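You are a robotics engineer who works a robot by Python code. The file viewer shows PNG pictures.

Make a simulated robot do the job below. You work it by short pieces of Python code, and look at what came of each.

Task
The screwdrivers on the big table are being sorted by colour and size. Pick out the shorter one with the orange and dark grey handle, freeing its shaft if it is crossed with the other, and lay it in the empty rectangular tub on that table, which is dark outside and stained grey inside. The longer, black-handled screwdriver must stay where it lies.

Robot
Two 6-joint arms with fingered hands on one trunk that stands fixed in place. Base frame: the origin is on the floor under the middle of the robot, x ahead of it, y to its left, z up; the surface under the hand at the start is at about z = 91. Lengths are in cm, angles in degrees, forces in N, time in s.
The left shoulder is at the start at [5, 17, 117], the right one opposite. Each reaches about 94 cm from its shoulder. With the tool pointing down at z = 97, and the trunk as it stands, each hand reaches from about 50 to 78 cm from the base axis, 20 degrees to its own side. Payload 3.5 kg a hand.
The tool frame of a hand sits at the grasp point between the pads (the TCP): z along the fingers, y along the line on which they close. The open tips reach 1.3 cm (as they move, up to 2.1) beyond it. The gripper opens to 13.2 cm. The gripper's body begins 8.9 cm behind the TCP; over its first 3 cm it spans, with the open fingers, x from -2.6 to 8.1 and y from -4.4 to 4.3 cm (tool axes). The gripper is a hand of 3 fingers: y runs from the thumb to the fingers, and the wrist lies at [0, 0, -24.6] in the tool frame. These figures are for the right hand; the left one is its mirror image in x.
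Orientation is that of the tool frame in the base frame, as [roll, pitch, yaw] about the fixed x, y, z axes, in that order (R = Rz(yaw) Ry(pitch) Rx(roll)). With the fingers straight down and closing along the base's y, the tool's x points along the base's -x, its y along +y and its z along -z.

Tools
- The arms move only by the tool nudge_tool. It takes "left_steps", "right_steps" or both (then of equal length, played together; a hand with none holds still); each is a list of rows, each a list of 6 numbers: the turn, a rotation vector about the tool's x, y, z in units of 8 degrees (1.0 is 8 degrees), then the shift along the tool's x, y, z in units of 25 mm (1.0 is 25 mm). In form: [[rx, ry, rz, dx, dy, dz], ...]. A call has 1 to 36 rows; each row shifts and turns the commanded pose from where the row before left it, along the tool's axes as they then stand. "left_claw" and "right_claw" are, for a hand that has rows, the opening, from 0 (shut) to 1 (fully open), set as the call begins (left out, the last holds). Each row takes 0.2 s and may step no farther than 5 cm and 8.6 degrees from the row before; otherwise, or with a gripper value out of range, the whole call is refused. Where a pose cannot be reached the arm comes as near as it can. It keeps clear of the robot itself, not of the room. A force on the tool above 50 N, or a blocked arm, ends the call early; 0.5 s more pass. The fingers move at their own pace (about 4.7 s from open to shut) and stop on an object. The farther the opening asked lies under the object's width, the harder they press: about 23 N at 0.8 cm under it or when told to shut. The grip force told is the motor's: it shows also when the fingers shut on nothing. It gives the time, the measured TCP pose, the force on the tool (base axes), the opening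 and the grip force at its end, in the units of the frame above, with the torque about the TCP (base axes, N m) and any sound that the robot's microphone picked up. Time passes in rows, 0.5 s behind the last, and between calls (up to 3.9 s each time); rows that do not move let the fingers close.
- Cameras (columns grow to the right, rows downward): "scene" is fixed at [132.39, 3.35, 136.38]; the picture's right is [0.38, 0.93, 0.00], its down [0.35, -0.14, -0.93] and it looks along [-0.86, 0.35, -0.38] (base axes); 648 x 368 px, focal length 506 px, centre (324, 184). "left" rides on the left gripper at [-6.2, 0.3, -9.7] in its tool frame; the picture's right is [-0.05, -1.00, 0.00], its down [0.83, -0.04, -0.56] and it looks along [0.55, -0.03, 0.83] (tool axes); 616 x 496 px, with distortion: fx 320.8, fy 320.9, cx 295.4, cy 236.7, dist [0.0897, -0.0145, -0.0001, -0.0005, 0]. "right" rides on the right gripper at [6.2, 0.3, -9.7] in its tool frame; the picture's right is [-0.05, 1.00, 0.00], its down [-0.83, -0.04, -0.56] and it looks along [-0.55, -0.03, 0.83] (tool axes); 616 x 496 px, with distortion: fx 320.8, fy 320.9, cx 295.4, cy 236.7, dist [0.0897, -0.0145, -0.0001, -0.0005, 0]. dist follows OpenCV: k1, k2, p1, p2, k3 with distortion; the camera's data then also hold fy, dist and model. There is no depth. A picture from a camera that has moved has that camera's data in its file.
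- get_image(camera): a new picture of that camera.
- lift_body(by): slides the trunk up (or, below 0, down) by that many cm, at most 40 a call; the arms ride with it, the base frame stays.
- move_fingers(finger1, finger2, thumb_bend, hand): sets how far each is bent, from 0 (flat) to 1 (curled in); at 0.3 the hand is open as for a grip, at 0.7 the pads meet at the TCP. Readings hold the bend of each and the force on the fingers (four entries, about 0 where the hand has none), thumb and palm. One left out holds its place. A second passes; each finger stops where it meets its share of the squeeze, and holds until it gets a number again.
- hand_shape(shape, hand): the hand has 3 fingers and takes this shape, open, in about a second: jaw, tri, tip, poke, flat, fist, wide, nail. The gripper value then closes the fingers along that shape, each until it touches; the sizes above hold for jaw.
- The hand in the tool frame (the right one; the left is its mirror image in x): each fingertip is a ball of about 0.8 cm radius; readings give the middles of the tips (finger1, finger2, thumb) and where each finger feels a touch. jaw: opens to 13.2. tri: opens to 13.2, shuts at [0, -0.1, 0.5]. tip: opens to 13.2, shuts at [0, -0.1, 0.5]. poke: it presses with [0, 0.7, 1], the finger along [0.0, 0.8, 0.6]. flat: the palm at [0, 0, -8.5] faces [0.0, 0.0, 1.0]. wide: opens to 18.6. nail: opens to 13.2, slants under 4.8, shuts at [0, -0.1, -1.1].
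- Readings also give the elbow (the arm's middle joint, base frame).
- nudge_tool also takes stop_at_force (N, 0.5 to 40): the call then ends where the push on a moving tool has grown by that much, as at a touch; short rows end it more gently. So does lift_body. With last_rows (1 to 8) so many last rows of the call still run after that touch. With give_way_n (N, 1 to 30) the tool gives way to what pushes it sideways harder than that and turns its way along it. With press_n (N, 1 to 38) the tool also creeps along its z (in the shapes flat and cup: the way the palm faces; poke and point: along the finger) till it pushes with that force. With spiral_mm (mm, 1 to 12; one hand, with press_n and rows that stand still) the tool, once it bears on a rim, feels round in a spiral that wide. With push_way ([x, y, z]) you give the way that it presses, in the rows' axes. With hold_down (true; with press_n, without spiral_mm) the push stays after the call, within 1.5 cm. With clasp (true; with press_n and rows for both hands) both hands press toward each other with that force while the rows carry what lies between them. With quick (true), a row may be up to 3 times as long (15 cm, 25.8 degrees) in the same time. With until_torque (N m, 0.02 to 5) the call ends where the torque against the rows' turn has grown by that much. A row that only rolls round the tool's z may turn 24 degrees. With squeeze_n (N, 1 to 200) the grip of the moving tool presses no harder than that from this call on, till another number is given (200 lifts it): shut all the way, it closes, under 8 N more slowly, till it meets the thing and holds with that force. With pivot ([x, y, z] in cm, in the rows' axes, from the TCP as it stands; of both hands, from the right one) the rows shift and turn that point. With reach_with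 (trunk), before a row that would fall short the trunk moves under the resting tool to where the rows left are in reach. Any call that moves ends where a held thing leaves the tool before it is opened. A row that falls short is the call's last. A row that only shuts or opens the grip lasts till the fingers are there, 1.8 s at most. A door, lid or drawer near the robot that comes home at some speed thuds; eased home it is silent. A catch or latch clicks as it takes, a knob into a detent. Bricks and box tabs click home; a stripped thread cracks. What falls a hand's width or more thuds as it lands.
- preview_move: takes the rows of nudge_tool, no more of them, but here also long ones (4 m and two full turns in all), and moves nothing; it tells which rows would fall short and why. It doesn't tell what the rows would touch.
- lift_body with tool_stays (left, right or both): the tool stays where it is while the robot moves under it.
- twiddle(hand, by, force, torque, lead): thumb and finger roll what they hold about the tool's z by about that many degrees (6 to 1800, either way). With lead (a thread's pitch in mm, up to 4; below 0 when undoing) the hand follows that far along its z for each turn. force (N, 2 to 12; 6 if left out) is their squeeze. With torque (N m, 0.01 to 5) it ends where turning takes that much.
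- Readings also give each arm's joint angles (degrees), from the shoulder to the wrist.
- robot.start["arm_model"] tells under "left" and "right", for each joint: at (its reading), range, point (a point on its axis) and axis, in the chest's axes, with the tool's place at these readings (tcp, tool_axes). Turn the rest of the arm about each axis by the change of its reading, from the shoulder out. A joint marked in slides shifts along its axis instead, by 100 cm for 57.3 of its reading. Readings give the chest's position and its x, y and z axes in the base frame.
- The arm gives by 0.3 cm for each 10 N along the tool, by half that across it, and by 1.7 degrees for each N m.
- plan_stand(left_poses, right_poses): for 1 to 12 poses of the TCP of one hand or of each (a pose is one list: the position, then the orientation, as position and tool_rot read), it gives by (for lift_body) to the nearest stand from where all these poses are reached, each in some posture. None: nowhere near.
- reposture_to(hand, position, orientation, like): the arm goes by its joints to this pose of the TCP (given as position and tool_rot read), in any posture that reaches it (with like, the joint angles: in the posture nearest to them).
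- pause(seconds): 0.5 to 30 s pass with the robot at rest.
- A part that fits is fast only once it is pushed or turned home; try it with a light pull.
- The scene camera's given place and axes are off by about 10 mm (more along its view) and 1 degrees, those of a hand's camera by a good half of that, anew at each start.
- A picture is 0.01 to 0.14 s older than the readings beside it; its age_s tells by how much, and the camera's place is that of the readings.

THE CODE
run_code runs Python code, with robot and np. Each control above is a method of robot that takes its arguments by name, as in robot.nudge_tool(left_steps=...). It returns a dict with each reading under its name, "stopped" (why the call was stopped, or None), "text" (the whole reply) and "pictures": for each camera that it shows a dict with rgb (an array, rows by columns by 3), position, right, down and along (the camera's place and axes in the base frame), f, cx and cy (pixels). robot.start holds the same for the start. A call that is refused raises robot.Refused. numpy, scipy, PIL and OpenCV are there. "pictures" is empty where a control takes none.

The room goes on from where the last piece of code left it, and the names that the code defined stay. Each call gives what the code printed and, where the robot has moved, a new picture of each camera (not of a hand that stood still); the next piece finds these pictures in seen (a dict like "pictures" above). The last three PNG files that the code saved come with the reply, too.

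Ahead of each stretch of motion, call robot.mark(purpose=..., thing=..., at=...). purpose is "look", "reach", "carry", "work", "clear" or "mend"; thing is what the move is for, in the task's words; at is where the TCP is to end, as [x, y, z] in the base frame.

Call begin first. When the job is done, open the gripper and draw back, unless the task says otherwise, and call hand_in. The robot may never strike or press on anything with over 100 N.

Request:
begin()

```text
The code runs in /workdir/runs/start0.
time_s: 0.0
left_position: [44.19, 50.39, 116.74]
left_tool_rot: [179.7, 0.3, -180.0]
left_ft_force: [-0.6, -0.2, -0.1]
left_torque: [0.0, -0.04, 0.04]
left_opening: 13.19
left_grip_force: 0.1
left_shape: jaw
left_bend: [0.3, 0.3, 0.3]
left_finger forces: [0.0, 0.0, 0.0, 0.0, 0.1, 0.0]
left_fingertips: [[-1.18, 7.37, 0.43], [1.21, 7.41, 0.43], [-0.09, -7.53, 0.38]]
left_joint angles: [40.3, 115.6, 0.0, 8.5, 0.0, -115.2, 49.7]
left_elbow: [37.12, 44.21, 137.03]
right_position: [66.21, 1.67, 111.03]
right_tool_rot: [179.9, 0.0, -180.0]
right_ft_force: [0.1, 0.0, -0.2]
right_torque: [-0.04, 0.01, 0.0]
right_opening: 13.19
right_grip_force: 0.1
right_shape: jaw
right_bend: [0.3, 0.3, 0.3]
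right_finger forces: [0.1, 0.1, 0.0, 0.0, 0.1, 0.0]
right_fingertips: [[1.25, 7.41, 0.56], [-1.17, 7.42, 0.52], [-0.08, -7.5, 0.4]]
right_joint angles: [-16.9, 106.3, 0.0, 14.1, 0.0, -106.3, -73.1]
right_elbow: [56.87, -1.28, 133.03]
trunk travel left (down, up): [-65.5, 5.5]
chest position: [-0.03, 0.08, 116.94]
chest axes: [[1.0, 0.0002, -0.0001], [-0.0002, 1.0, -0.0006], [0.0001, 0.0006, 1.0]]
at 0 s; pictures: scene, right, left
```

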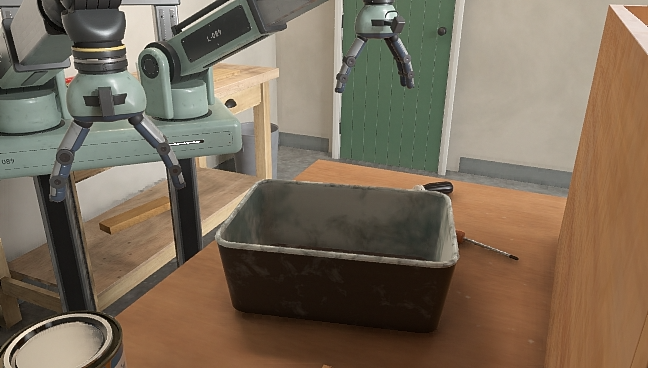

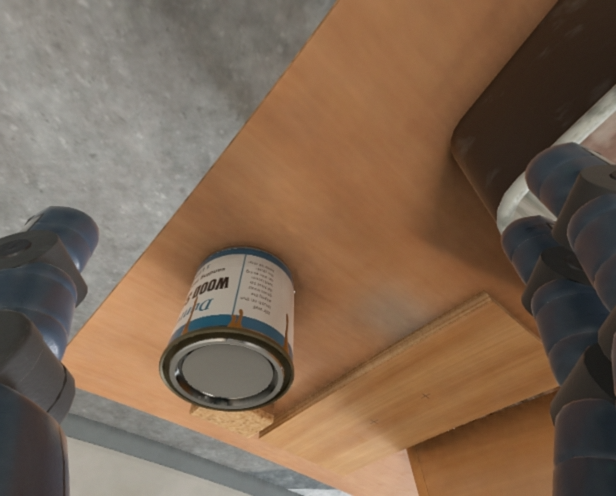

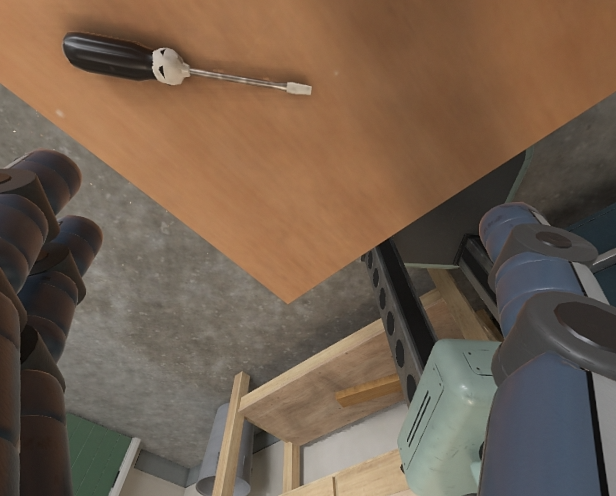

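```python
import numpy as np, cv2
from PIL import Image
S=robot.start
print(S.keys())
for k,p in S['pictures'].items():
    print(k,{a:(b if a!='rgb' else b.shape) for a,b in p.items()})
print(S['arm_model'])
im=S['pictures']['scene']['rgb']
Image.fromarray(im[150:350,190:570]).resize((1520,800),Image.LANCZOS).save('a.png')
Image.fromarray(im[165:285,400:560]).resize((1280,960),Image.LANCZOS).save('b.png')
```

```text
dict_keys(['stopped', 'text', 'time_s', 'left_position', 'left_tool_rot', 'left_ft_force', 'left_torque', 'left_opening', 'left_grip_force', 'left_shape', 'left_bend', 'left_finger forces', 'left_fingertips', 'left_joint angles', 'left_elbow', 'right_position', 'right_tool_rot', 'right_ft_force', 'right_torque', 'right_opening', 'right_grip_force', 'right_shape', 'right_bend', 'right_finger forces', 'right_fingertips', 'right_joint angles', 'right_elbow', 'trunk travel left (down, up)', 'chest position', 'chest axes', 'pictures', 'arm_model'])
scene {'position': array([132.39,   3.35, 136.38]), 'right': array([0.3801, 0.925 , 0.    ]), 'down': array([ 0.3499, -0.1438, -0.9257]), 'along': array([-0.8562,  0.3518, -0.3783]), 'f': 505.5, 'cx': 324.0, 'cy': 184.0, 'age_s': 0.077, 'rgb': (368, 648, 3)}
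right {'position': array([ 59.88,   1.98, 120.71]), 'right': array([ 0.053 ,  0.9986, -0.0019]), 'down': array([ 0.8306, -0.043 ,  0.5553]), 'along': array([ 0.5544, -0.031 , -0.8317]), 'f': 320.8, 'cx': 295.4, 'cy': 236.7, 'fy': 320.9, 'dist': array([ 0.0897, -0.0145, -0.0001, -0.0005,  0.    ]), 'model': 'radial', 'age_s': 0.047, 'rgb': (496, 616, 3)}
left {'position': array([ 50.4 ,  50.84, 126.53]), 'right': array([ 0.0513, -0.9986, -0.0049]), 'down': array([-0.8339, -0.0456,  0.5501]), 'along': array([-0.5496, -0.0241, -0.8351]), 'f': 320.8, 'cx': 295.4, 'cy': 236.7, 'fy': 320.9, 'dist': array([ 0.0897, -0.0145, -0.0001, -0.0005,  0.    ]), 'model': 'radial', 'age_s': 0.034, 'rgb': (496, 616, 3)}
{'left': {'at': [40.32, 115.56, 0.01, 8.54, 0.0, -115.17, 49.69], 'range': [[-107.0, 107.0], [38.0, 138.0], [0.0, 0.0], [0.0, 16.0], [-164.0, 164.0], [-115.0, 115.0], [-172.0, 172.0]], 'point': [[4.99, 16.94, -12.92], [4.98, 16.93, 0.08], [25.62, 34.44, 13.04], [37.24, 44.3, 20.33], [37.24, 44.3, 20.33], [44.12, 50.13, 24.65], [44.15, 50.17, 18.15]], 'axis': [[-0.0001, -0.0006, 1.0], [0.6471, -0.7624, -0.0004], [0.0, 0.0, 0.0], [0.6878, 0.5835, 0.4318], [-0.6878, -0.5835, -0.4318], [0.6471, -0.7624, -0.0004], [-0.0053, -0.005, 1.0]], 'slides': [False, False, False, True, False, False, False], 'tcp': [44.25, 50.26, 0.02], 'tool_axes': [[-1.0, -0.0002, -0.0053], [-0.0002, 1.0, 0.005], [0.0053, 0.005, -1.0]]}, 'right': {'at': [-16.9, 106.3, 0.0, 14.1, 0.0, -106.3, -73.11], 'range': [[-107.0, 107.0], [38.0, 138.0], [0.0, 0.0], [0.0, 16.0], [-164.0, 164.0], [-115.0, 115.0], [-172.0, 172.0]], 'point': [[4.99, -17.06, -12.94], [4.98, -17.07, 0.06], [32.53, -8.71, 8.49], [56.97, -1.29, 15.96], [56.97, -1.29, 15.96], [66.15, 1.5, 18.77], [66.15, 1.51, 12.27]], 'axis': [[0.0001, 0.0006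, -1.0], [0.2907, -0.9568, -0.0005], [0.0, 0.0, 0.0], [0.9183, 0.2788, 0.2809], [0.9183, 0.2788, 0.2809], [0.2907, -0.9568, -0.0005], [0.0001, 0.0006, -1.0]], 'slides': [False, False, False, True, False, False, False], 'tcp': [66.15, 1.52, -5.86], 'tool_axes': [[-1.0, -0.0002, -0.0001], [-0.0002, 1.0, 0.0006], [0.0001, 0.0006, -1.0]]}}
at 0 s; pictures: a.png, b.png
```

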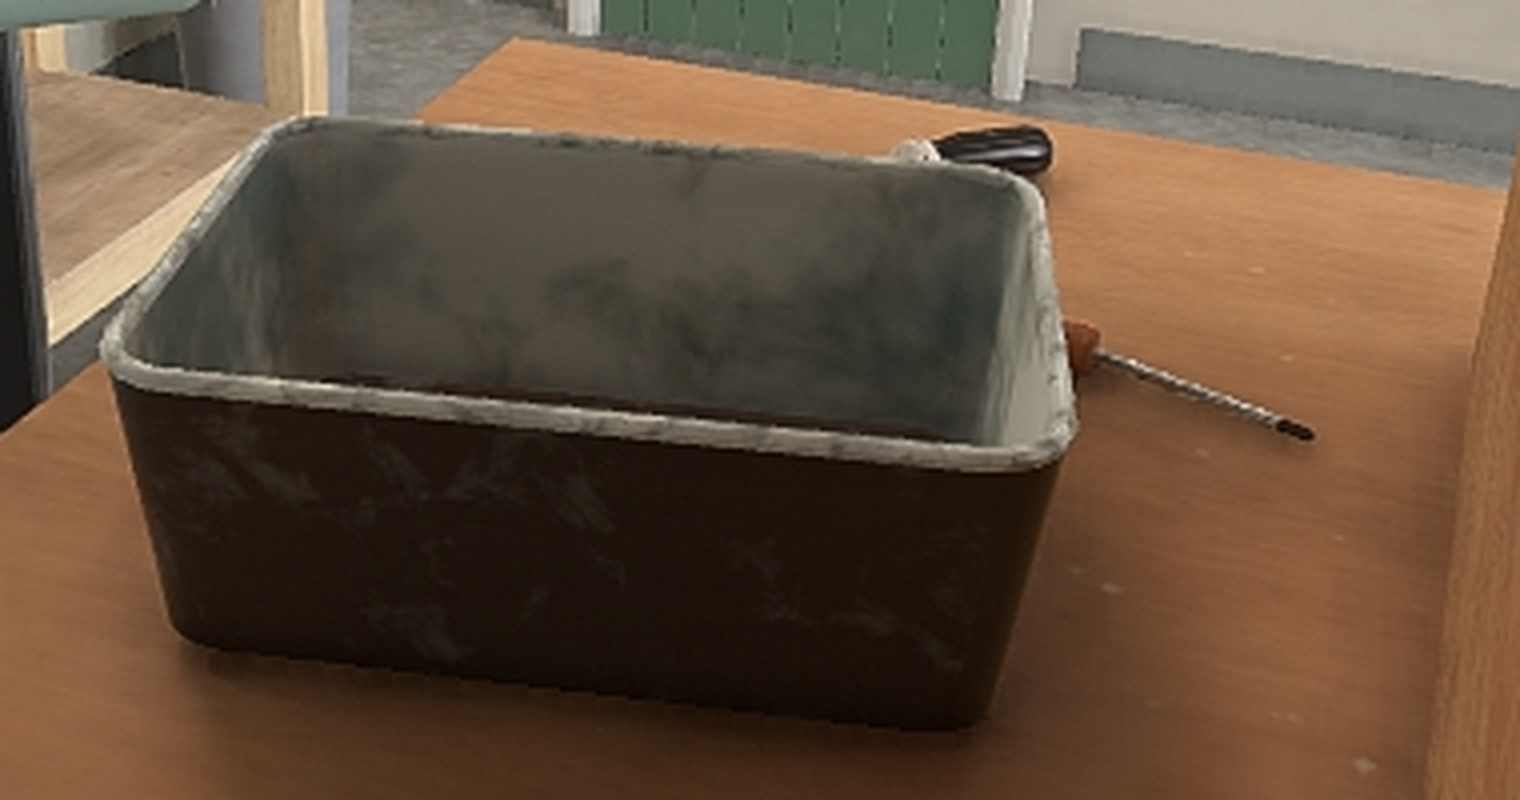

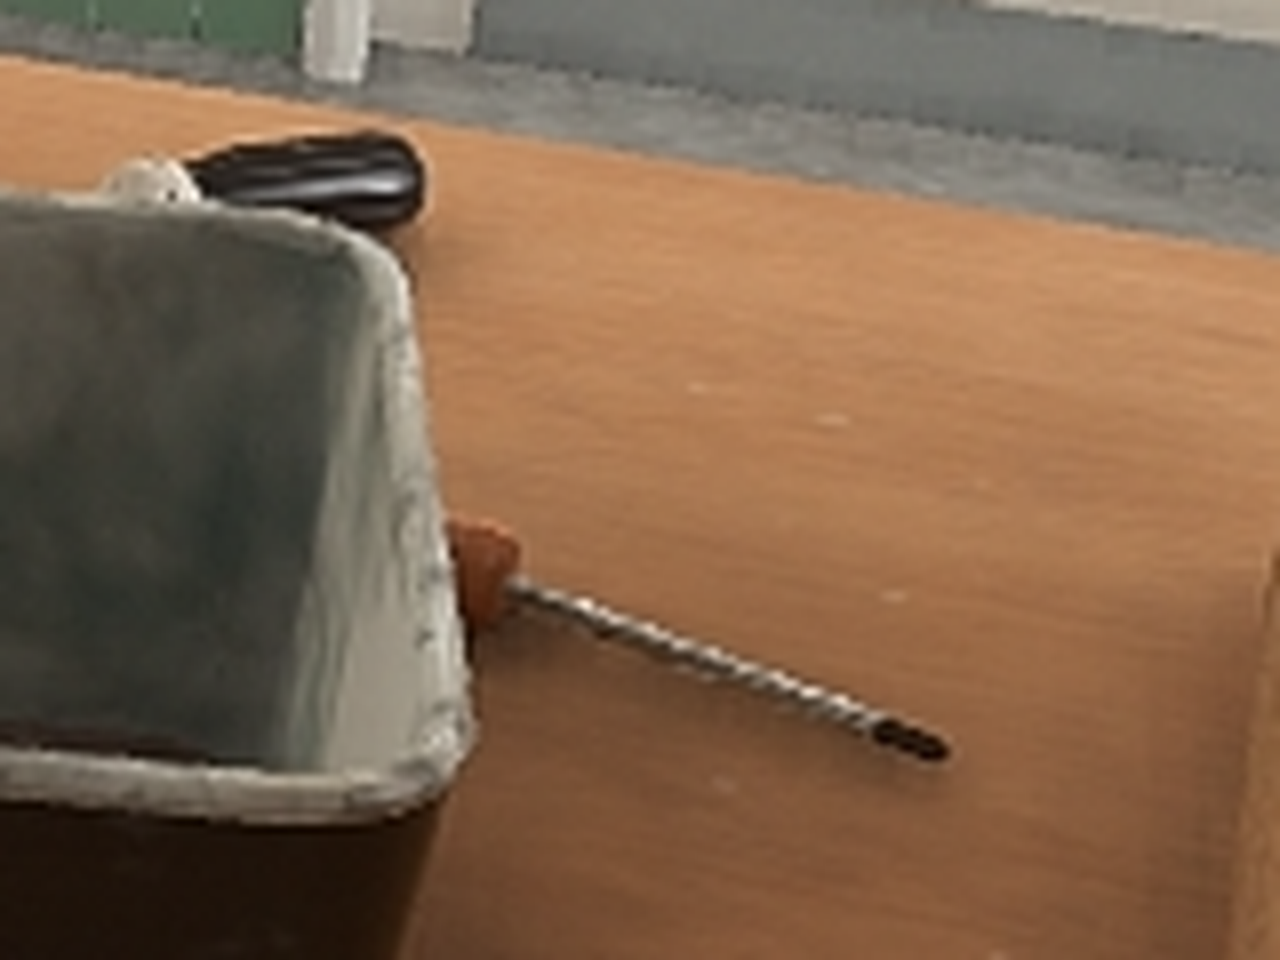

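```python
from scipy.spatial.transform import Rotation as Rot, Slerp
np.set_printoptions(precision=2,suppress=True)
def ray(p,u,v):
    if 'dist' in p:
        K=np.array([[p['f'],0,p['cx']],[0,p['fy'],p['cy']],[0,0,1]])
        x,y=cv2.undistortPoints(np.array([[[u,v]]],float),K,np.array(p['dist']))[0,0]
    else:
        x,y=(u-p['cx'])/p['f'],(v-p['cy'])/p['f']
    d=x*np.array(p['right'])+y*np.array(p['down'])+np.array(p['along'])
    return np.array(p['position'],float),d/np.linalg.norm(d)
def onz(p,u,v,z):
    o,d=ray(p,u,v); return o+d*(z-o[2])/d[2]
def proj(p,X):
    X=np.array(X,float)-p['position']
    c=np.array([X@p['right'],X@p['down'],X@p['along']])
    if 'dist' in p:
        K=np.array([[p['f'],0,p['cx']],[0,p['fy'],p['cy']],[0,0,1]])
        return cv2.projectPoints(c.reshape(1,3),np.zeros(3),np.zeros(3),K,np.array(p['dist']))[0].ravel()
    return np.array([p['cx']+p['f']*c[0]/c[2],p['cy']+p['f']*c[1]/c[2]])
def tri(*obs):
    A=np.zeros((3,3));b=np.zeros(3);rs=[]
    for p,u,v in obs:
        o,d=ray(p,u,v);M=np.eye(3)-np.outer(d,d);A+=M;b+=M@o;rs.append((o,M))
    X=np.linalg.solve(A,b)
    return X,[round(float(np.linalg.norm(M@(X-o))),2) for o,M in rs]
P0=S['pictures'];sc,L0,R0=P0['scene'],P0['left'],P0['right']
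print('table corner',tri((sc,319,159.5),(L0,288,304)))
print('black end',tri((sc,453,187),(L0,64,46)))
for z in (91,):
  print('tip',onz(sc,518.5,259,z+.3),'neck',onz(sc,463.5,238.7,z+1.3))
  print('black',onz(L0,64,46,z+1.5),onz(L0,188,71,z+1.3),onz(L0,312,90,z+.3))
  print('tub bottom',onz(sc,235,310,z),onz(sc,435,332,z))
  print('cab',onz(sc,546,366,z),onz(sc,567,197,z))
  print('table',onz(sc,319,159.5,z),onz(sc,567,197,z),onz(sc,120,313,z),onz(L0,288,304,z),onz(L0,615,92,z),onz(L0,0,84,z))
  print('R',onz(R0,453,145,z),onz(R0,338,0,z),onz(R0,65,350,z),onz(R0,488,293,z),onz(R0,408,448,z))
for z in (101,102,103,104):
  print(z,[onz(sc,u,v,z) for u,v in [(213,241),(461,266),(452,193),(260,178)]])
print(tri((sc,217,237),(R0,500,215)))
```

```text
table corner (array([15.2 , 50.21, 91.72]), [0.15, 0.15])
black end (array([46.78, 70.26, 93.09]), [0.48, 0.48])
tip [74.86 63.36 91.3 ] neck [66.66 57.84 92.3 ]
black [46.89 71.13 92.5 ] [45.82 60.81 92.3 ] [44.79 49.07 91.3 ]
tub bottom [70.11 14.76 91.  ] [85.54 39.19 91.  ]
cab [96.47 48.39 91.  ] [57.4  92.82 91.  ]
table [13.04 50.93 91.  ] [57.4  92.82 91.  ] [64.43 -0.95 91.  ] [14.63 50.31 91.  ] [45.33 19.97 91.  ] [43.01 79.05 91.  ]
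R [70.36 15.8  91.  ] [59.24  5.06 91.  ] [ 96.73 -31.72  91.  ] [89.13 23.86 91.  ] [127.61  19.17  91.  ]
101 [array([ 66.41,  13.06, 101.  ]), array([ 85.77,  42.12, 101.  ]), array([ 64.84,  55.64, 101.  ]), array([ 44.88,  26.12, 101.  ])]
102 [array([ 68.27,  12.79, 102.  ]), array([ 87.08,  41.03, 102.  ]), array([ 66.75,  54.16, 102.  ]), array([ 47.36,  25.48, 102.  ])]
103 [array([ 70.14,  12.51, 103.  ]), array([ 88.4 ,  39.93, 103.  ]), array([ 68.66,  52.68, 103.  ]), array([ 49.83,  24.83, 103.  ])]
104 [array([ 72.  ,  12.24, 104.  ]), array([ 89.72,  38.84, 104.  ]), array([ 70.57,  51.21, 104.  ]), array([ 52.3 ,  24.19, 104.  ])]
(array([ 70.27,  13.26, 103.69]), [0.22, 0.22])
at 0 s; pictures: none, as the robot has not moved
```

```python
def Rm(rpy): return Rot.from_euler('xyz',rpy,degrees=True)
def pose(r,h='left'): return np.array(r[h+'_position'],float),Rm(r[h+'_tool_rot'])
def down(yaw): return Rm([180,0,yaw])
def rows_from(poses):
    out=[]
    for (p0,r0),(p1,r1) in zip(poses[:-1],poses[1:]):
        out.append([float(a) for a in list((r0.inv()*r1).as_rotvec(degrees=True)/8)+list(r0.inv().apply(p1-p0)/2.5)])
    return out
def ease(n):
    t=np.linspace(0,1,n+1); return t*t*(3-2*t)
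def line(p0,r0,p1,r1,n):
    sl=Slerp([0,1],Rot.concatenate([r0,r1]))
    return [(p0+(np.array(p1,float)-p0)*s,sl(s)) for s in ease(n)]
def show(r,h='left'):
    print('stopped',r['stopped'],'t',r['time_s'])
    for k,v in r.items():
        if k.startswith(h) or 'sound' in k or k=='chest position': print(' ',k,v)
p,r=pose(S)
pre=np.array([61.0,54.2,106.5])
rows=rows_from(line(p,r,pre,down(214),14))
print(robot.preview_move(left_steps=rows)['text'])
print(robot.plan_stand(left_poses=[[62.5,55,93,180,0,-146],[61,54,109,180,0,-146],[67.4,27.9,109,180,0,-124],[67.4,27.9,94,180,0,-124]])['text'])
```

```text
every row is in reach
left fingertips at the last pose, as now bent (base frame): [[57.9, 60.9, 106.2], [55.9, 59.6, 106.2], [65.3, 47.9, 106.3]]
by: None
at 0 s; pictures: scene
```

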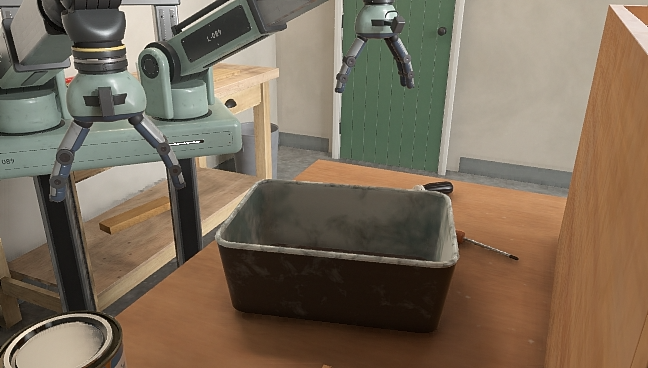

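```python
for q in [[62.5,55,93,180,0,-146],[61,54,109,180,0,-146],[67.4,27.9,109,180,0,-124],[67.4,27.9,94,180,0,-124]]:
    print(q,robot.plan_stand(left_poses=[q])['text'])
wp=[(p,r),(pre,down(214)),(np.array([62.5,55,93.]),down(214)),(np.array([61,54,109.]),down(214)),(np.array([67.4,27.9,109.]),down(236)),(np.array([67.4,27.9,94.]),down(236))]
print(robot.preview_move(left_steps=rows_from(wp))['text'])
```

```text
[62.5, 55, 93, 180, 0, -146] by: None
[61, 54, 109, 180, 0, -146] by: None
[67.4, 27.9, 109, 180, 0, -124] by: 0.0
[67.4, 27.9, 94, 180, 0, -124] by: 0.0
every row is in reach
left fingertips at the last pose, as now bent (base frame): [[62.0, 33.0, 93.7], [60.7, 31.0, 93.7], [73.7, 23.6, 93.8]]
at 0 s; pictures: scene
```

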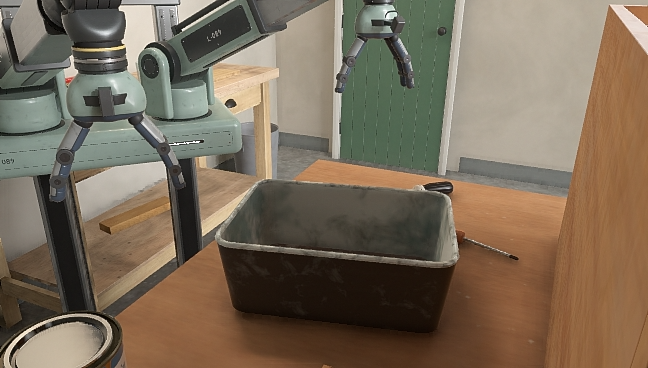

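```python
robot.mark(purpose="reach",thing="shorter screwdriver with the orange and dark grey handle",at=[float(a) for a in pre])
r1=robot.nudge_tool(left_steps=rows,left_claw=0.45)
show(r1)
```

```text
stopped None t 4.2
  left_position [61.14, 54.09, 106.64]
  left_tool_rot [-179.8, 0.1, -146.1]
  left_ft_force [-0.4, 0.9, 0.6]
  left_torque [0.02, 0.04, 0.0]
  left_opening 5.87
  left_grip_force 0.0
  left_shape jaw
  left_bend [0.53, 0.53, 0.52]
  left_finger forces [0.0, 0.0, 0.0, 0.1, 0.1, 0.1]
  left_fingertips [[-1.27, 3.77, 0.48], [1.18, 3.69, 0.54], [-0.05, -3.86, 0.42]]
  left_joint angles [33.5, 102.1, 0.0, 15.3, 0.2, -102.0, 90.5]
  left_elbow [52.93, 48.84, 129.12]
  left joints allow a turn about the tool's z of [260.0, -80.0]
  chest position [-0.01, 0.08, 116.94]
at 4 s; pictures: scene, left
```

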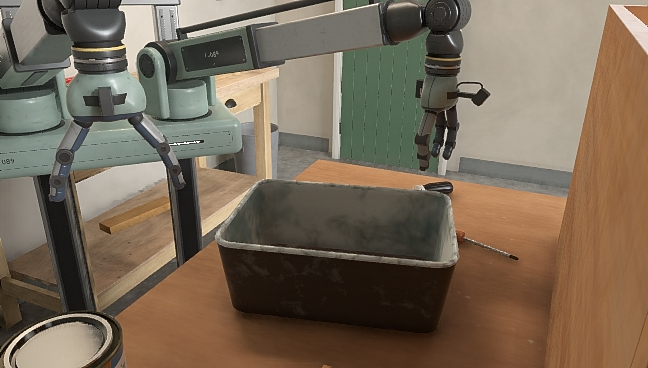

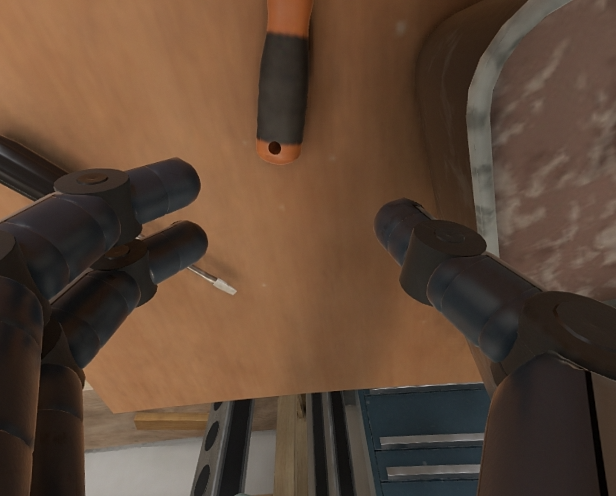

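```python
L1=seen['left'];sc1=seen['scene']
print({a:b for a,b in L1.items() if a!='rgb'})
Image.fromarray(L1['rgb'][0:200,200:380]).resize((900,1000),Image.LANCZOS).save('a.png')
print('black tip',tri((L0,312,90),(L1,235.5,292.5)))
print('corner',tri((L0,288,304),(L1,112,413)),tri((L0,288,304),(L1,112,413),(sc,319,159.5)))
print('speck',tri((L0,336,73),(L1,264,286)))
for z in (92.3,92.8):
    print(z,'end',onz(L1,278,165,z),'top',onz(L1,289.5,0,z))
    for v,a,b in [(0,267,312),(35,265,309),(80,259,308),(140,257,303)]:
        A,B=onz(L1,a,v-2,z),onz(L1,b,v+2,z);print('  ',(A+B)/2,np.linalg.norm(A-B))
for z in (103,104):
  print('rim',[onz(L1,u,v,z) for u,v in [(474,220),(467,120),(475,70),(500,30),(528,0)]])
P,R=pose(r1)
for t in r1['left_fingertips']:
    X=P+R.apply(t);print(X,proj(L1,X),proj(sc1,X))
Image.fromarray(sc1['rgb'][60:200,390:510]).resize((840,980),Image.LANCZOS).save('b.png')
```

```text
{'position': array([ 66.09,  58.01, 116.25]), 'right': array([ 0.6, -0.8,  0. ]), 'down': array([-0.66, -0.5 ,  0.56]), 'along': array([-0.44, -0.34, -0.83]), 'f': 320.8, 'cx': 295.4, 'cy': 236.7, 'fy': 320.9, 'dist': array([ 0.09, -0.01, -0.  , -0.  ,  0.  ]), 'model': 'radial', 'age_s': 0.034}
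black tip (array([45.03, 49.26, 93.09]), [0.11, 0.11])
corner (array([15.22, 50.47, 91.67]), [0.16, 0.16]) (array([14.89, 50.38, 91.54]), [0.21, 0.2, 0.21])
speck (array([46.4 , 47.  , 91.89]), [0.07, 0.07])
92.3 end [57.86 53.43 92.3 ] top [66.42 58.61 92.3 ]
   [66.42 58.61 92.3 ] 2.636068239892471
   [64.99 57.75 92.3 ] 2.7244833110948865
   [62.88 56.5  92.3 ] 3.2687245777844214
   [59.53 54.41 92.3 ] 3.4163421401180547
92.8 end [58.03 53.53 92.8 ] top [66.41 58.6  92.8 ]
   [66.41 58.59 92.8 ] 2.5810355000199783
   [65.01 57.76 92.8 ] 2.667604745101266
   [62.95 56.53 92.8 ] 3.200483981170959
   [59.66 54.49 92.8 ] 3.3450197572345846
rim [array([ 64.81,  46.5 , 103.  ]), array([ 67.42,  50.59, 103.  ]), array([ 68.61,  51.82, 103.  ]), array([ 69.77,  52.17, 103.  ]), array([ 70.7 ,  52.18, 103.  ])]
rim [array([ 64.91,  47.37, 104.  ]), array([ 67.32,  51.15, 104.  ]), array([ 68.42,  52.29, 104.  ]), array([ 69.49,  52.62, 104.  ]), array([ 70.36,  52.62, 104.  ])]
[ 60.09  57.93 106.15] [190.92 189.95] [449.66 155.81]
[ 58.1   56.49 106.09] [201.73 247.17] [436.8  153.86]
[ 63.34  50.91 106.23] [403.57 231.18] [426.82 166.07]
at 4 s; pictures: a.png, b.png
```

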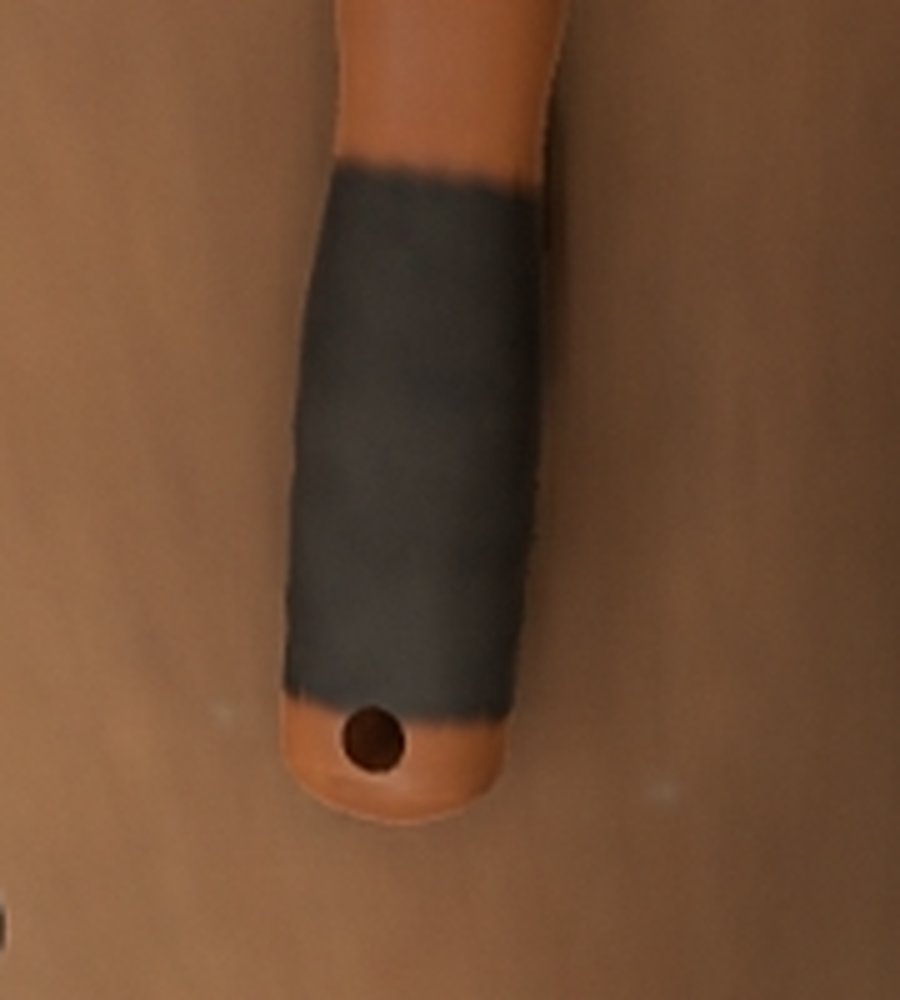

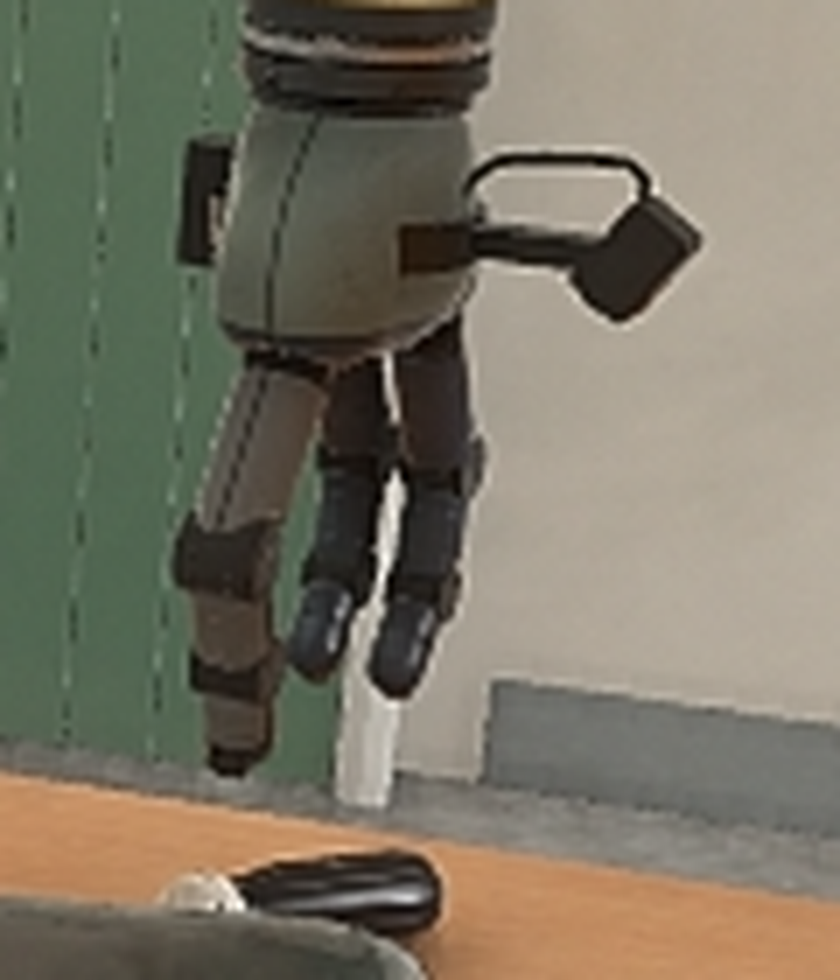

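```python
def overlay(p,r,box,s=4):
    x0,y0,x1,y1=box
    im=cv2.resize(p['rgb'][y0:y1,x0:x1],None,fx=s,fy=s,interpolation=cv2.INTER_CUBIC)
    im=(255*(im/255.)**0.6).astype(np.uint8)
    P,R=pose(r)
    for t in r['left_fingertips']:
        X=P+R.apply(t);d=X-p['position'];d/=np.linalg.norm(d)
        a=np.cross(d,[0,0,1.]);a/=np.linalg.norm(a);b=np.cross(d,a)
        pts=np.array([(proj(p,X+0.8*(a*np.cos(w)+b*np.sin(w)))-[x0,y0]+.5)*s for w in np.linspace(0,6.28,40)])
        cv2.polylines(im,[pts.astype(np.int32)],True,(0,255,0),1)
        print(proj(p,X))
    return im
Image.fromarray(overlay(L1,r1,(130,130,470,300))).save('a.png')
Image.fromarray(np.hstack([overlay(L0,S,(0,130,150,300)),overlay(L0,S,(450,130,600,300))])).save('b.png')
```

```text
[190.92 189.95]
[201.73 247.17]
[403.57 231.18]
[ 81.8  185.08]
[101.58 243.72]
[506.74 232.55]
[ 81.8  185.08]
[101.58 243.72]
[506.74 232.55]
at 4 s; pictures: a.png, b.png
```

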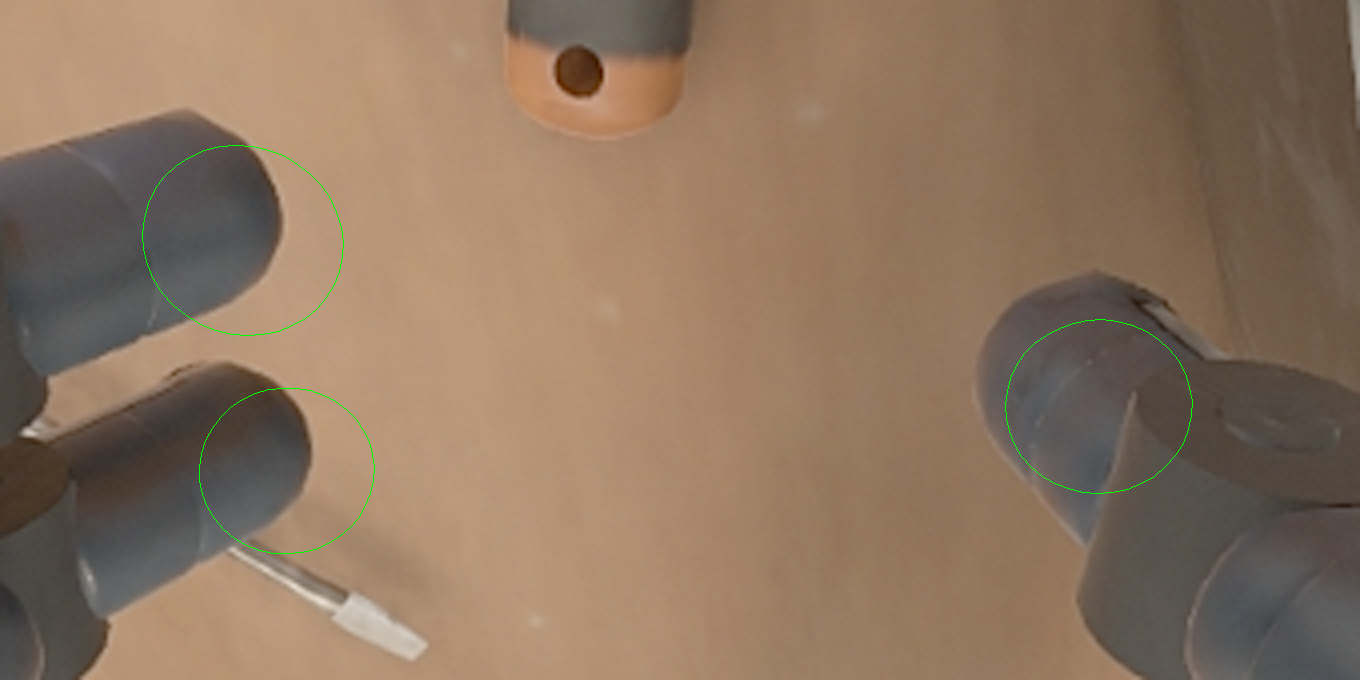

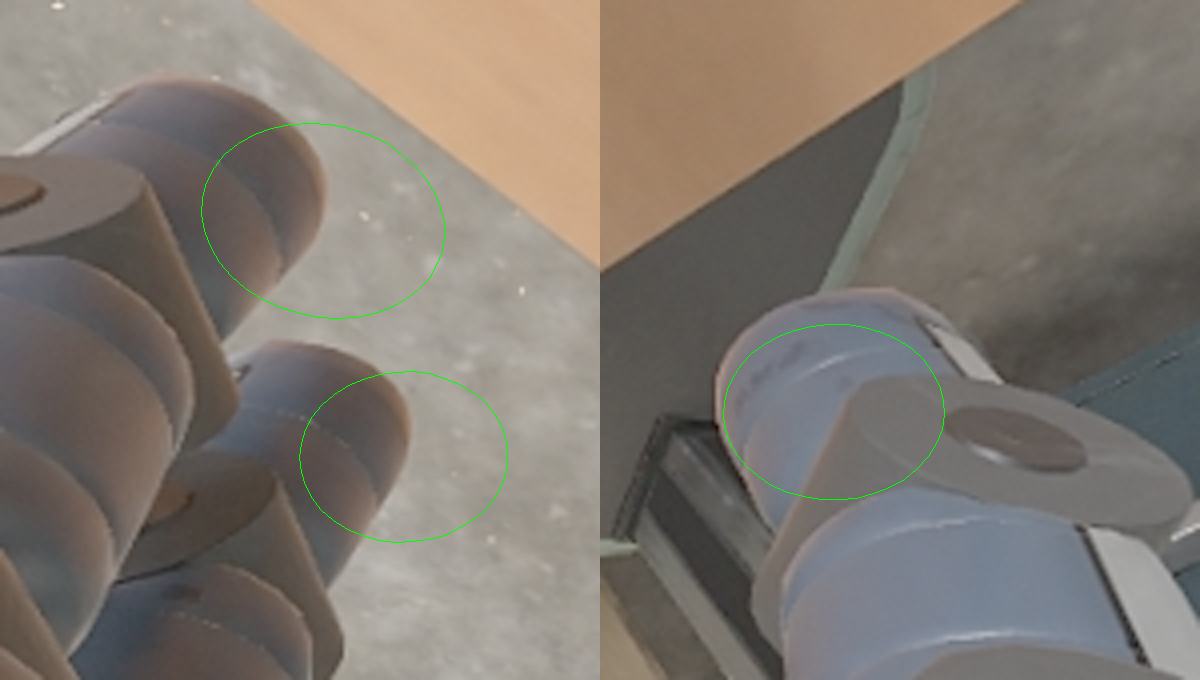

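```python
from scipy.optimize import least_squares
def adj(p,x):
    B=np.array([p['right'],p['down'],p['along']]).T
    q=dict(p);q['position']=np.array(p['position'])+B@x[:3]
    B2=B@Rot.from_rotvec(x[3:6],degrees=True).as_matrix()
    q['right'],q['down'],q['along']=B2.T
    return q
def tips(r):
    P,R=pose(r);return [P+R.apply(t) for t in r['left_fingertips']]
def res(x):
    l0,l1,s=adj(L0,x[:6]),adj(L1,x[:6]),adj(sc,x[6:12]);zt=x[12]
    e=list(x[:3]/.5)+list(x[3:6]/.6)+list(x[6:9]/[1,1,1.5])+list(x[9:12]/1)
    for X,o in zip(tips(r1),[(176,181.5),(186.3,241.2),(397.6,221.5)]): e+=list((proj(l1,X)-o)/2.5)
    for X,o in zip(tips(S),[(51,175.5),(76,236.7),(506,224.5)]): e+=list((proj(l0,X)-o)/2.5)
    for X,o in zip(tips(r1),[(446.4,155),(434.6,153.2),(422.7,166.4)]): e+=list((proj(s,X)-o)/1)
    P,R=pose(S,'right')
    e+=list((proj(s,P+R.apply(S['right_fingertips'][2]))-(58,196))/2.5)
    C=[x[13],x[14],zt];e+=list((proj(l0,C)-(288,304))/1.5)+list((proj(l1,C)-(112,413))/1.5)+list((proj(s,C)-(318.5,159))/1)
    C=[x[15],x[16],zt];e+=list((proj(l0,C)-(336,73))/1.5)+list((proj(l1,C)-(263.7,285))/1.5)
    C=x[17:20];e+=list((proj(l0,C)-(312,90))/1.5)+list((proj(l1,C)-(234.8,292.8))/1.5)
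    return np.array(e)
o=least_squares(res,np.r_[np.zeros(12),91,15,50,46,47,45,49,92])
xx=o.x;print(xx,o.fun)
l1,s=adj(L1,xx[:6]),adj(sc,xx[6:12]);zt=xx[12]
z=zt+1.55
print('end',onz(l1,278,164,z))
for v,a,b in [(0,267,313),(35,266,308),(80,259,308),(140,256.5,302.5)]:
    A,B=onz(l1,a,v-2,z),onz(l1,b,v+2,z);print('  ',(A+B)/2,np.linalg.norm(A-B))
print('neck',onz(s,463.5,238.5,z),'tip',onz(s,518,258.5,z),onz(s,518,258.5,zt+.3))
for z in (102.5,103,103.5,104):
  print(z,[onz(s,u,v,z) for u,v in [(213,241),(461,266),(452,193),(260,178)]])
  print('   rim',[onz(l1,u,v,z) for u,v in [(474,220),(467,120),(500,30),(528,0)]])
print('tub bottom',onz(s,235,310,zt),onz(s,435,332,zt))
```

```text
[ 0.37  0.25  0.63 -0.01  0.13  0.26  0.88 -0.36 -1.45 -0.44 -0.36 -0.56
 91.05 14.62 49.96 45.87 46.32 44.49 48.62 92.41] [ 0.74  0.49  1.26 -0.02  0.22  0.43  0.88 -0.36 -0.97 -0.44 -0.36 -0.56
 -1.81 -0.71 -0.29  0.12  0.17  0.74  1.07 -0.37  0.97  0.58  0.2  -0.11
  0.22  0.47 -0.58  0.19  0.87 -0.9  -0.06  0.1  -0.47 -0.25 -0.01  0.13
 -0.54  0.25  0.19 -0.23 -0.33  0.2  -0.07  0.02  0.08  0.02]
end [57.99 52.92 92.6 ]
   [66.26 57.85 92.6 ] 2.6169030585653257
   [64.86 57.05 92.6 ] 2.5260278606391804
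   [62.81 55.84 92.6 ] 3.1740865779404706
   [59.53 53.85 92.6 ] 3.3168434183168003
neck [67.78 57.93 92.6 ] tip [77.   62.34 92.6 ] [75.41 63.98 91.35]
102.5 [array([ 70.34,  12.6 , 102.5 ]), array([ 88.42,  41.15, 102.5 ]), array([ 68.21,  53.9 , 102.5 ]), array([ 49.81,  24.92, 102.5 ])]
   rim [array([ 64.59,  45.69, 102.5 ]), array([ 67.23,  49.82, 102.5 ]), array([ 69.61,  51.42, 102.5 ]), array([ 70.56,  51.42, 102.5 ])]
103 [array([ 71.25,  12.47, 103.  ]), array([ 89.07,  40.61, 103.  ]), array([ 69.15,  53.17, 103.  ]), array([ 51.02,  24.62, 103.  ])]
   rim [array([ 64.63,  46.13, 103.  ]), array([ 67.18,  50.11, 103.  ]), array([ 69.47,  51.65, 103.  ]), array([ 70.38,  51.64, 103.  ])]
103.5 [array([ 72.16,  12.34, 103.5 ]), array([ 89.72,  40.07, 103.5 ]), array([ 70.1 ,  52.45, 103.5 ]), array([ 52.23,  24.31, 103.5 ])]
   rim [array([ 64.68,  46.57, 103.5 ]), array([ 67.13,  50.39, 103.5 ]), array([ 69.33,  51.87, 103.5 ]), array([ 70.21,  51.87, 103.5 ])]
104 [array([ 73.08,  12.22, 104.  ]), array([ 90.38,  39.53, 104.  ]), array([ 71.04,  51.73, 104.  ]), array([ 53.44,  24.01, 104.  ])]
   rim [array([ 64.73,  47.  , 104.  ]), array([ 67.07,  50.67, 104.  ]), array([ 69.19,  52.09, 104.  ]), array([ 70.03,  52.09, 104.  ])]
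tub bottom [71.53 14.74 91.05] [86.59 39.64 91.05]
at 4 s; pictures: none, as the robot has not moved
```

```python
P,R=pose(r1)
def ontool(p,r,u,v,x):
    P,R=pose(r);o,d=ray(p,u,v);o=R.inv().apply(o-P);d=R.inv().apply(d);return o+d*(x-o[0])/d[0]
print('thumb joints',ontool(l1,r1,450,237,-1.0),ontool(l1,r1,600,328,-1.1))
G=np.array([62.6,55.8,93.6]);yaw=211
a=np.array([np.cos(np.radians(31)),np.sin(np.radians(31)),0]);nn=np.array([a[1],-a[0],0])
D=G-P;sl=Slerp([0,1],Rot.concatenate([R,down(yaw)]))
path=[(P+a*(D@a)*t+nn*(D@nn)*(1-(1-t)**3)+np.array([0,0,D[2]*t]),sl(t)) for t in ease(12)]
rows=rows_from(path)
print(robot.preview_move(left_steps=rows+[[0,0,0,0,0,.35]])['text'])
```

```text
thumb joints [-1.   -4.45 -1.8 ] [-1.1  -5.9  -4.88]
every row is in reach
left fingertips at the last pose, as now bent (base frame): [[61.6, 59.6, 92.3], [59.5, 58.4, 92.3], [64.4, 52.6, 92.4]]
at 4 s; pictures: scene
```

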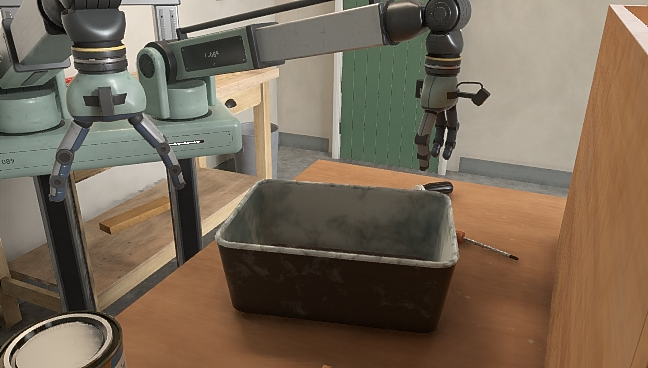

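```python
G=np.array([62.5,55.75,93.3]);D=G-P
path=[(P+a*(D@a)*t**3+nn*(D@nn)*(1-(1-t)**3)+np.array([0,0,D[2]*t]),sl(t)) for t in ease(14)]
robot.mark(purpose="reach",thing="shorter screwdriver with the orange and dark grey handle",at=G.tolist())
r2=robot.nudge_tool(left_steps=rows_from(path),left_claw=0.38,stop_at_force=6)
show(r2)
```

```text
stopped None t 10.2
  left_position [62.31, 55.83, 93.41]
  left_tool_rot [179.6, -0.2, -148.6]
  left_ft_force [0.6, -0.7, -0.2]
  left_torque [0.02, -0.01, 0.01]
  left_opening 5.06
  left_grip_force 0.3
  left_shape jaw
  left_bend [0.55, 0.55, 0.55]
  left_finger forces [0.0, 0.1, 0.1, 0.0, 0.0, 0.0]
  left_fingertips [[-1.23, 3.3, 0.56], [1.24, 3.25, 0.48], [-0.02, -3.38, 0.37]]
  left_joint angles [34.0, 91.0, 0.0, 15.6, -0.4, -91.2, 87.5]
  left_elbow [54.21, 50.25, 117.64]
  left joints allow a turn about the tool's z of [260.0, -80.0]
  chest position [-0.01, 0.09, 116.94]
at 10 s; pictures: scene, left
```

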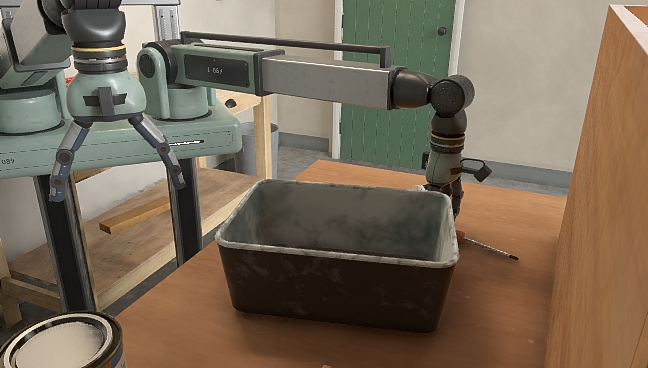

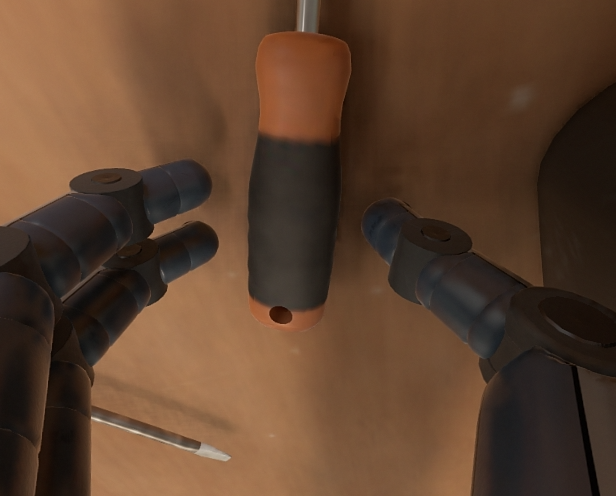

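```python
L2=seen['left'];l2=adj(L2,xx[:6])
print('specks',tri((l1,401,28),(l2,521,97)),tri((l1,332.5,157.7),(l2,376,290)),tri((l1,281.5,207.3),(l2,295,350)),tri((l1,244.5,142),(l2,232,274)))
print('hole',tri((l1,274.3,147.5),(l2,280.5,315.5)))
print('band',tri((l1,287,35),(l2,299,141)))
for z in (92.6,):
  for v,u0,u1 in [(60,257,351),(135,258,340),(200,249,340),(250,248,336),(295,249,328)]:
    A,B=onz(l2,u0,v-3,z),onz(l2,u1,v+3,z);print('  ',(A+B)/2,np.linalg.norm(A-B))
print('neck',tri((l2,307,36),(s,463.5,238.5)))
print(tips(r2))
```

```text
specks (array([69.47, 51.37, 90.75]), [0.08, 0.08]) (array([60.42, 49.35, 90.78]), [0.01, 0.01]) (array([54.27, 49.99, 90.71]), [0.02, 0.02]) (array([57.21, 55.65, 90.64]), [0.0, 0.0])
hole (array([59.28, 54.05, 94.  ]), [0.01, 0.01])
band (array([64.88, 57.05, 92.87]), [0.01, 0.01])
   [66.64 58.08 92.6 ] 2.514399417453895
   [64.96 57.09 92.6 ] 2.505719021012912
   [63.06 55.96 92.6 ] 3.1480247021493377
   [61.24 54.84 92.6 ] 3.376425973173086
   [59.21 53.64 92.6 ] 3.3500245003095737
neck (array([67.15, 58.36, 92.21]), [0.06, 0.06])
[array([61.64, 59.29, 92.87]), array([59.56, 57.96, 92.96]), array([64.09, 52.96, 93.02])]
at 10 s; pictures: none, as the robot has not moved
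```

```python
P,R=pose(r2);G=np.array([62.42,55.62,92.5])
robot.mark(purpose="reach",thing="shorter screwdriver with the orange and dark grey handle",at=G.tolist())
r3=robot.nudge_tool(left_steps=rows_from(line(P,R,G,R,3)),stop_at_force=5)
show(r3)
if r3['stopped'] is None:
    r4=robot.nudge_tool(left_steps=[[0]*6],left_claw=0.0,squeeze_n=15)
    show(r4)
```

```text
stopped None t 11.4
  left_position [62.48, 55.6, 92.55]
  left_tool_rot [179.6, -0.2, -148.6]
  left_ft_force [0.2, -0.1, -0.6]
  left_torque [-0.02, 0.02, -0.02]
  left_opening 5.06
  left_grip_force 0.1
  left_shape jaw
  left_bend [0.55, 0.55, 0.55]
  left_finger forces [0.1, 0.0, 0.1, 0.0, 0.0, 0.0]
  left_fingertips [[-1.23, 3.3, 0.56], [1.24, 3.25, 0.48], [-0.02, -3.38, 0.37]]
  left_joint angles [33.7, 90.2, 0.0, 15.6, -0.4, -90.3, 87.7]
  left_elbow [54.14, 50.08, 117.3]
  left joints allow a turn about the tool's z of [260.0, -80.0]
  chest position [-0.01, 0.09, 116.94]
stopped None t 13.2
  left_position [62.48, 55.58, 92.55]
  left_tool_rot [179.6, -0.2, -148.6]
  left_ft_force [1.0, 0.4, -0.3]
  left_mean force [0.03, -0.11, -0.1]
  left_torque [0.0, 0.0, -0.02]
  left_opening 2.78
  left_grip_force 14.8
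  left_shape jaw
  left_bend [0.62, 0.61, 0.63]
  left_finger forces [6.6, 6.6, 0.0, 0.1, 12.5, 0.0]
  left_fingertips [[-1.19, 2.17, 0.51], [1.26, 2.35, 0.54], [-0.05, -1.94, 0.38]]
  left_touch [[-1.13, 1.76, 0.32], [1.26, 1.71, 0.33], [0.05, -1.47, 0.1]]
  left_joint angles [33.7, 90.2, 0.0, 15.6, -0.4, -90.3, 87.7]
  left_elbow [54.14, 50.08, 117.3]
  left joints allow a turn about the tool's z of [260.0, -80.0]
  chest position [-0.01, 0.09, 116.94]
at 13 s; pictures: scene, left
```

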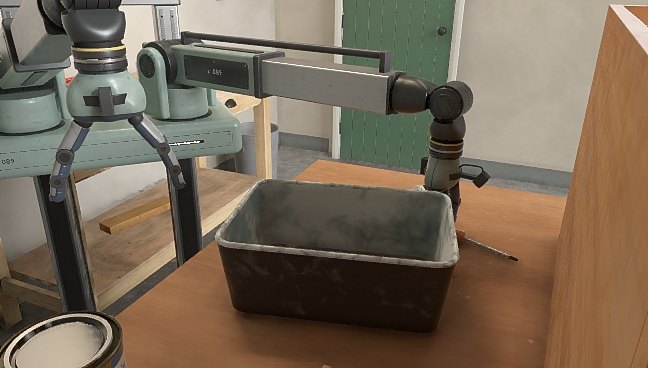

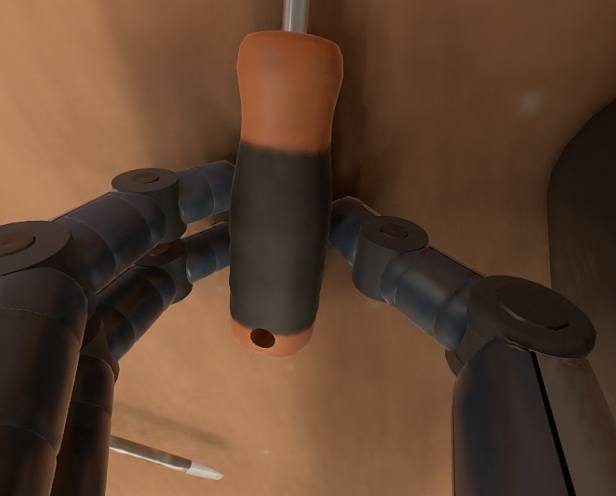

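```python
from scipy.interpolate import BSpline
P,R=pose(r4)
C=np.array([P,P+[-.2,0,6],[60.8,54.8,106],[61,54,110.5],[63.5,44,110.5],[67.6,30,110],[68,28.2,106.5]])
k=3;kn=np.r_[[0]*k,np.linspace(0,1,len(C)-k+1),[1]*k];sp=BSpline(kn,C,k)
u=np.linspace(0,1,500);pts=sp(u);sd=np.r_[0,np.cumsum(np.linalg.norm(np.diff(pts,axis=0),axis=1))]
sl=Slerp([0,1],Rot.concatenate([R,down(237.5)]))
path=[]
for t in ease(28):
    w=np.clip((t-.3)/.65,0,1);path.append((sp(np.interp(t*sd[-1],sd,u)),sl(w*w*(3-2*w))))
print(np.array([q for q,_ in path])[::2])
rows=rows_from(path)
pv=robot.preview_move(left_steps=rows)['text'];print(pv)
if 'every row is in reach' in pv:
    robot.mark(purpose="carry",thing="shorter screwdriver with the orange and dark grey handle",at=C[-1].tolist())
    r5=robot.nudge_tool(left_steps=rows)
    show(r5)
```

```text
[[ 62.48  55.58  92.55]
 [ 62.46  55.58  93.2 ]
 [ 62.36  55.56  95.01]
 [ 62.14  55.47  97.79]
 [ 61.72  55.24 101.33]
 [ 61.14  54.79 105.42]
 [ 61.23  53.07 109.43]
 [ 62.36  48.62 110.39]
 [ 63.59  44.05 110.42]
 [ 64.81  39.68 110.3 ]
 [ 65.94  35.69 109.99]
 [ 66.9   32.33 109.32]
 [ 67.58  29.85 108.24]
 [ 67.92  28.54 107.05]
 [ 68.    28.2  106.5 ]]
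every row is in reach
left fingertips at the last pose, as now bent (base frame): [[66.6, 30.4, 106.0], [65.2, 28.5, 106.0], [69.5, 27.2, 106.1]]
stopped None t 19.2
  left_position [67.83, 28.11, 106.43]
  left_tool_rot [-179.5, -0.2, -122.8]
  left_ft_force [-0.3, 0.6, -1.6]
  left_torque [-0.02, 0.0, -0.02]
  left_opening 2.73
  left_grip_force 15.1
  left_shape jaw
  left_bend [0.62, 0.61, 0.63]
  left_finger forces [7.0, 6.7, 0.0, 0.0, 12.7, 0.0]
  left_fingertips [[-1.19, 2.17, 0.51], [1.24, 2.27, 0.54], [-0.05, -1.94, 0.38]]
  left_touch [[-1.13, 1.69, 0.27], [1.17, 1.81, 0.26], [-0.03, -1.38, 0.09]]
  left_joint angles [10.2, 102.6, 0.0, 13.3, 0.5, -102.4, 137.1]
  left_elbow [57.86, 26.52, 128.94]
  left joints allow a turn about the tool's z of [310.0, -30.0]
  chest position [-0.0, 0.05, 116.94]
at 19 s; pictures: scene, left
```

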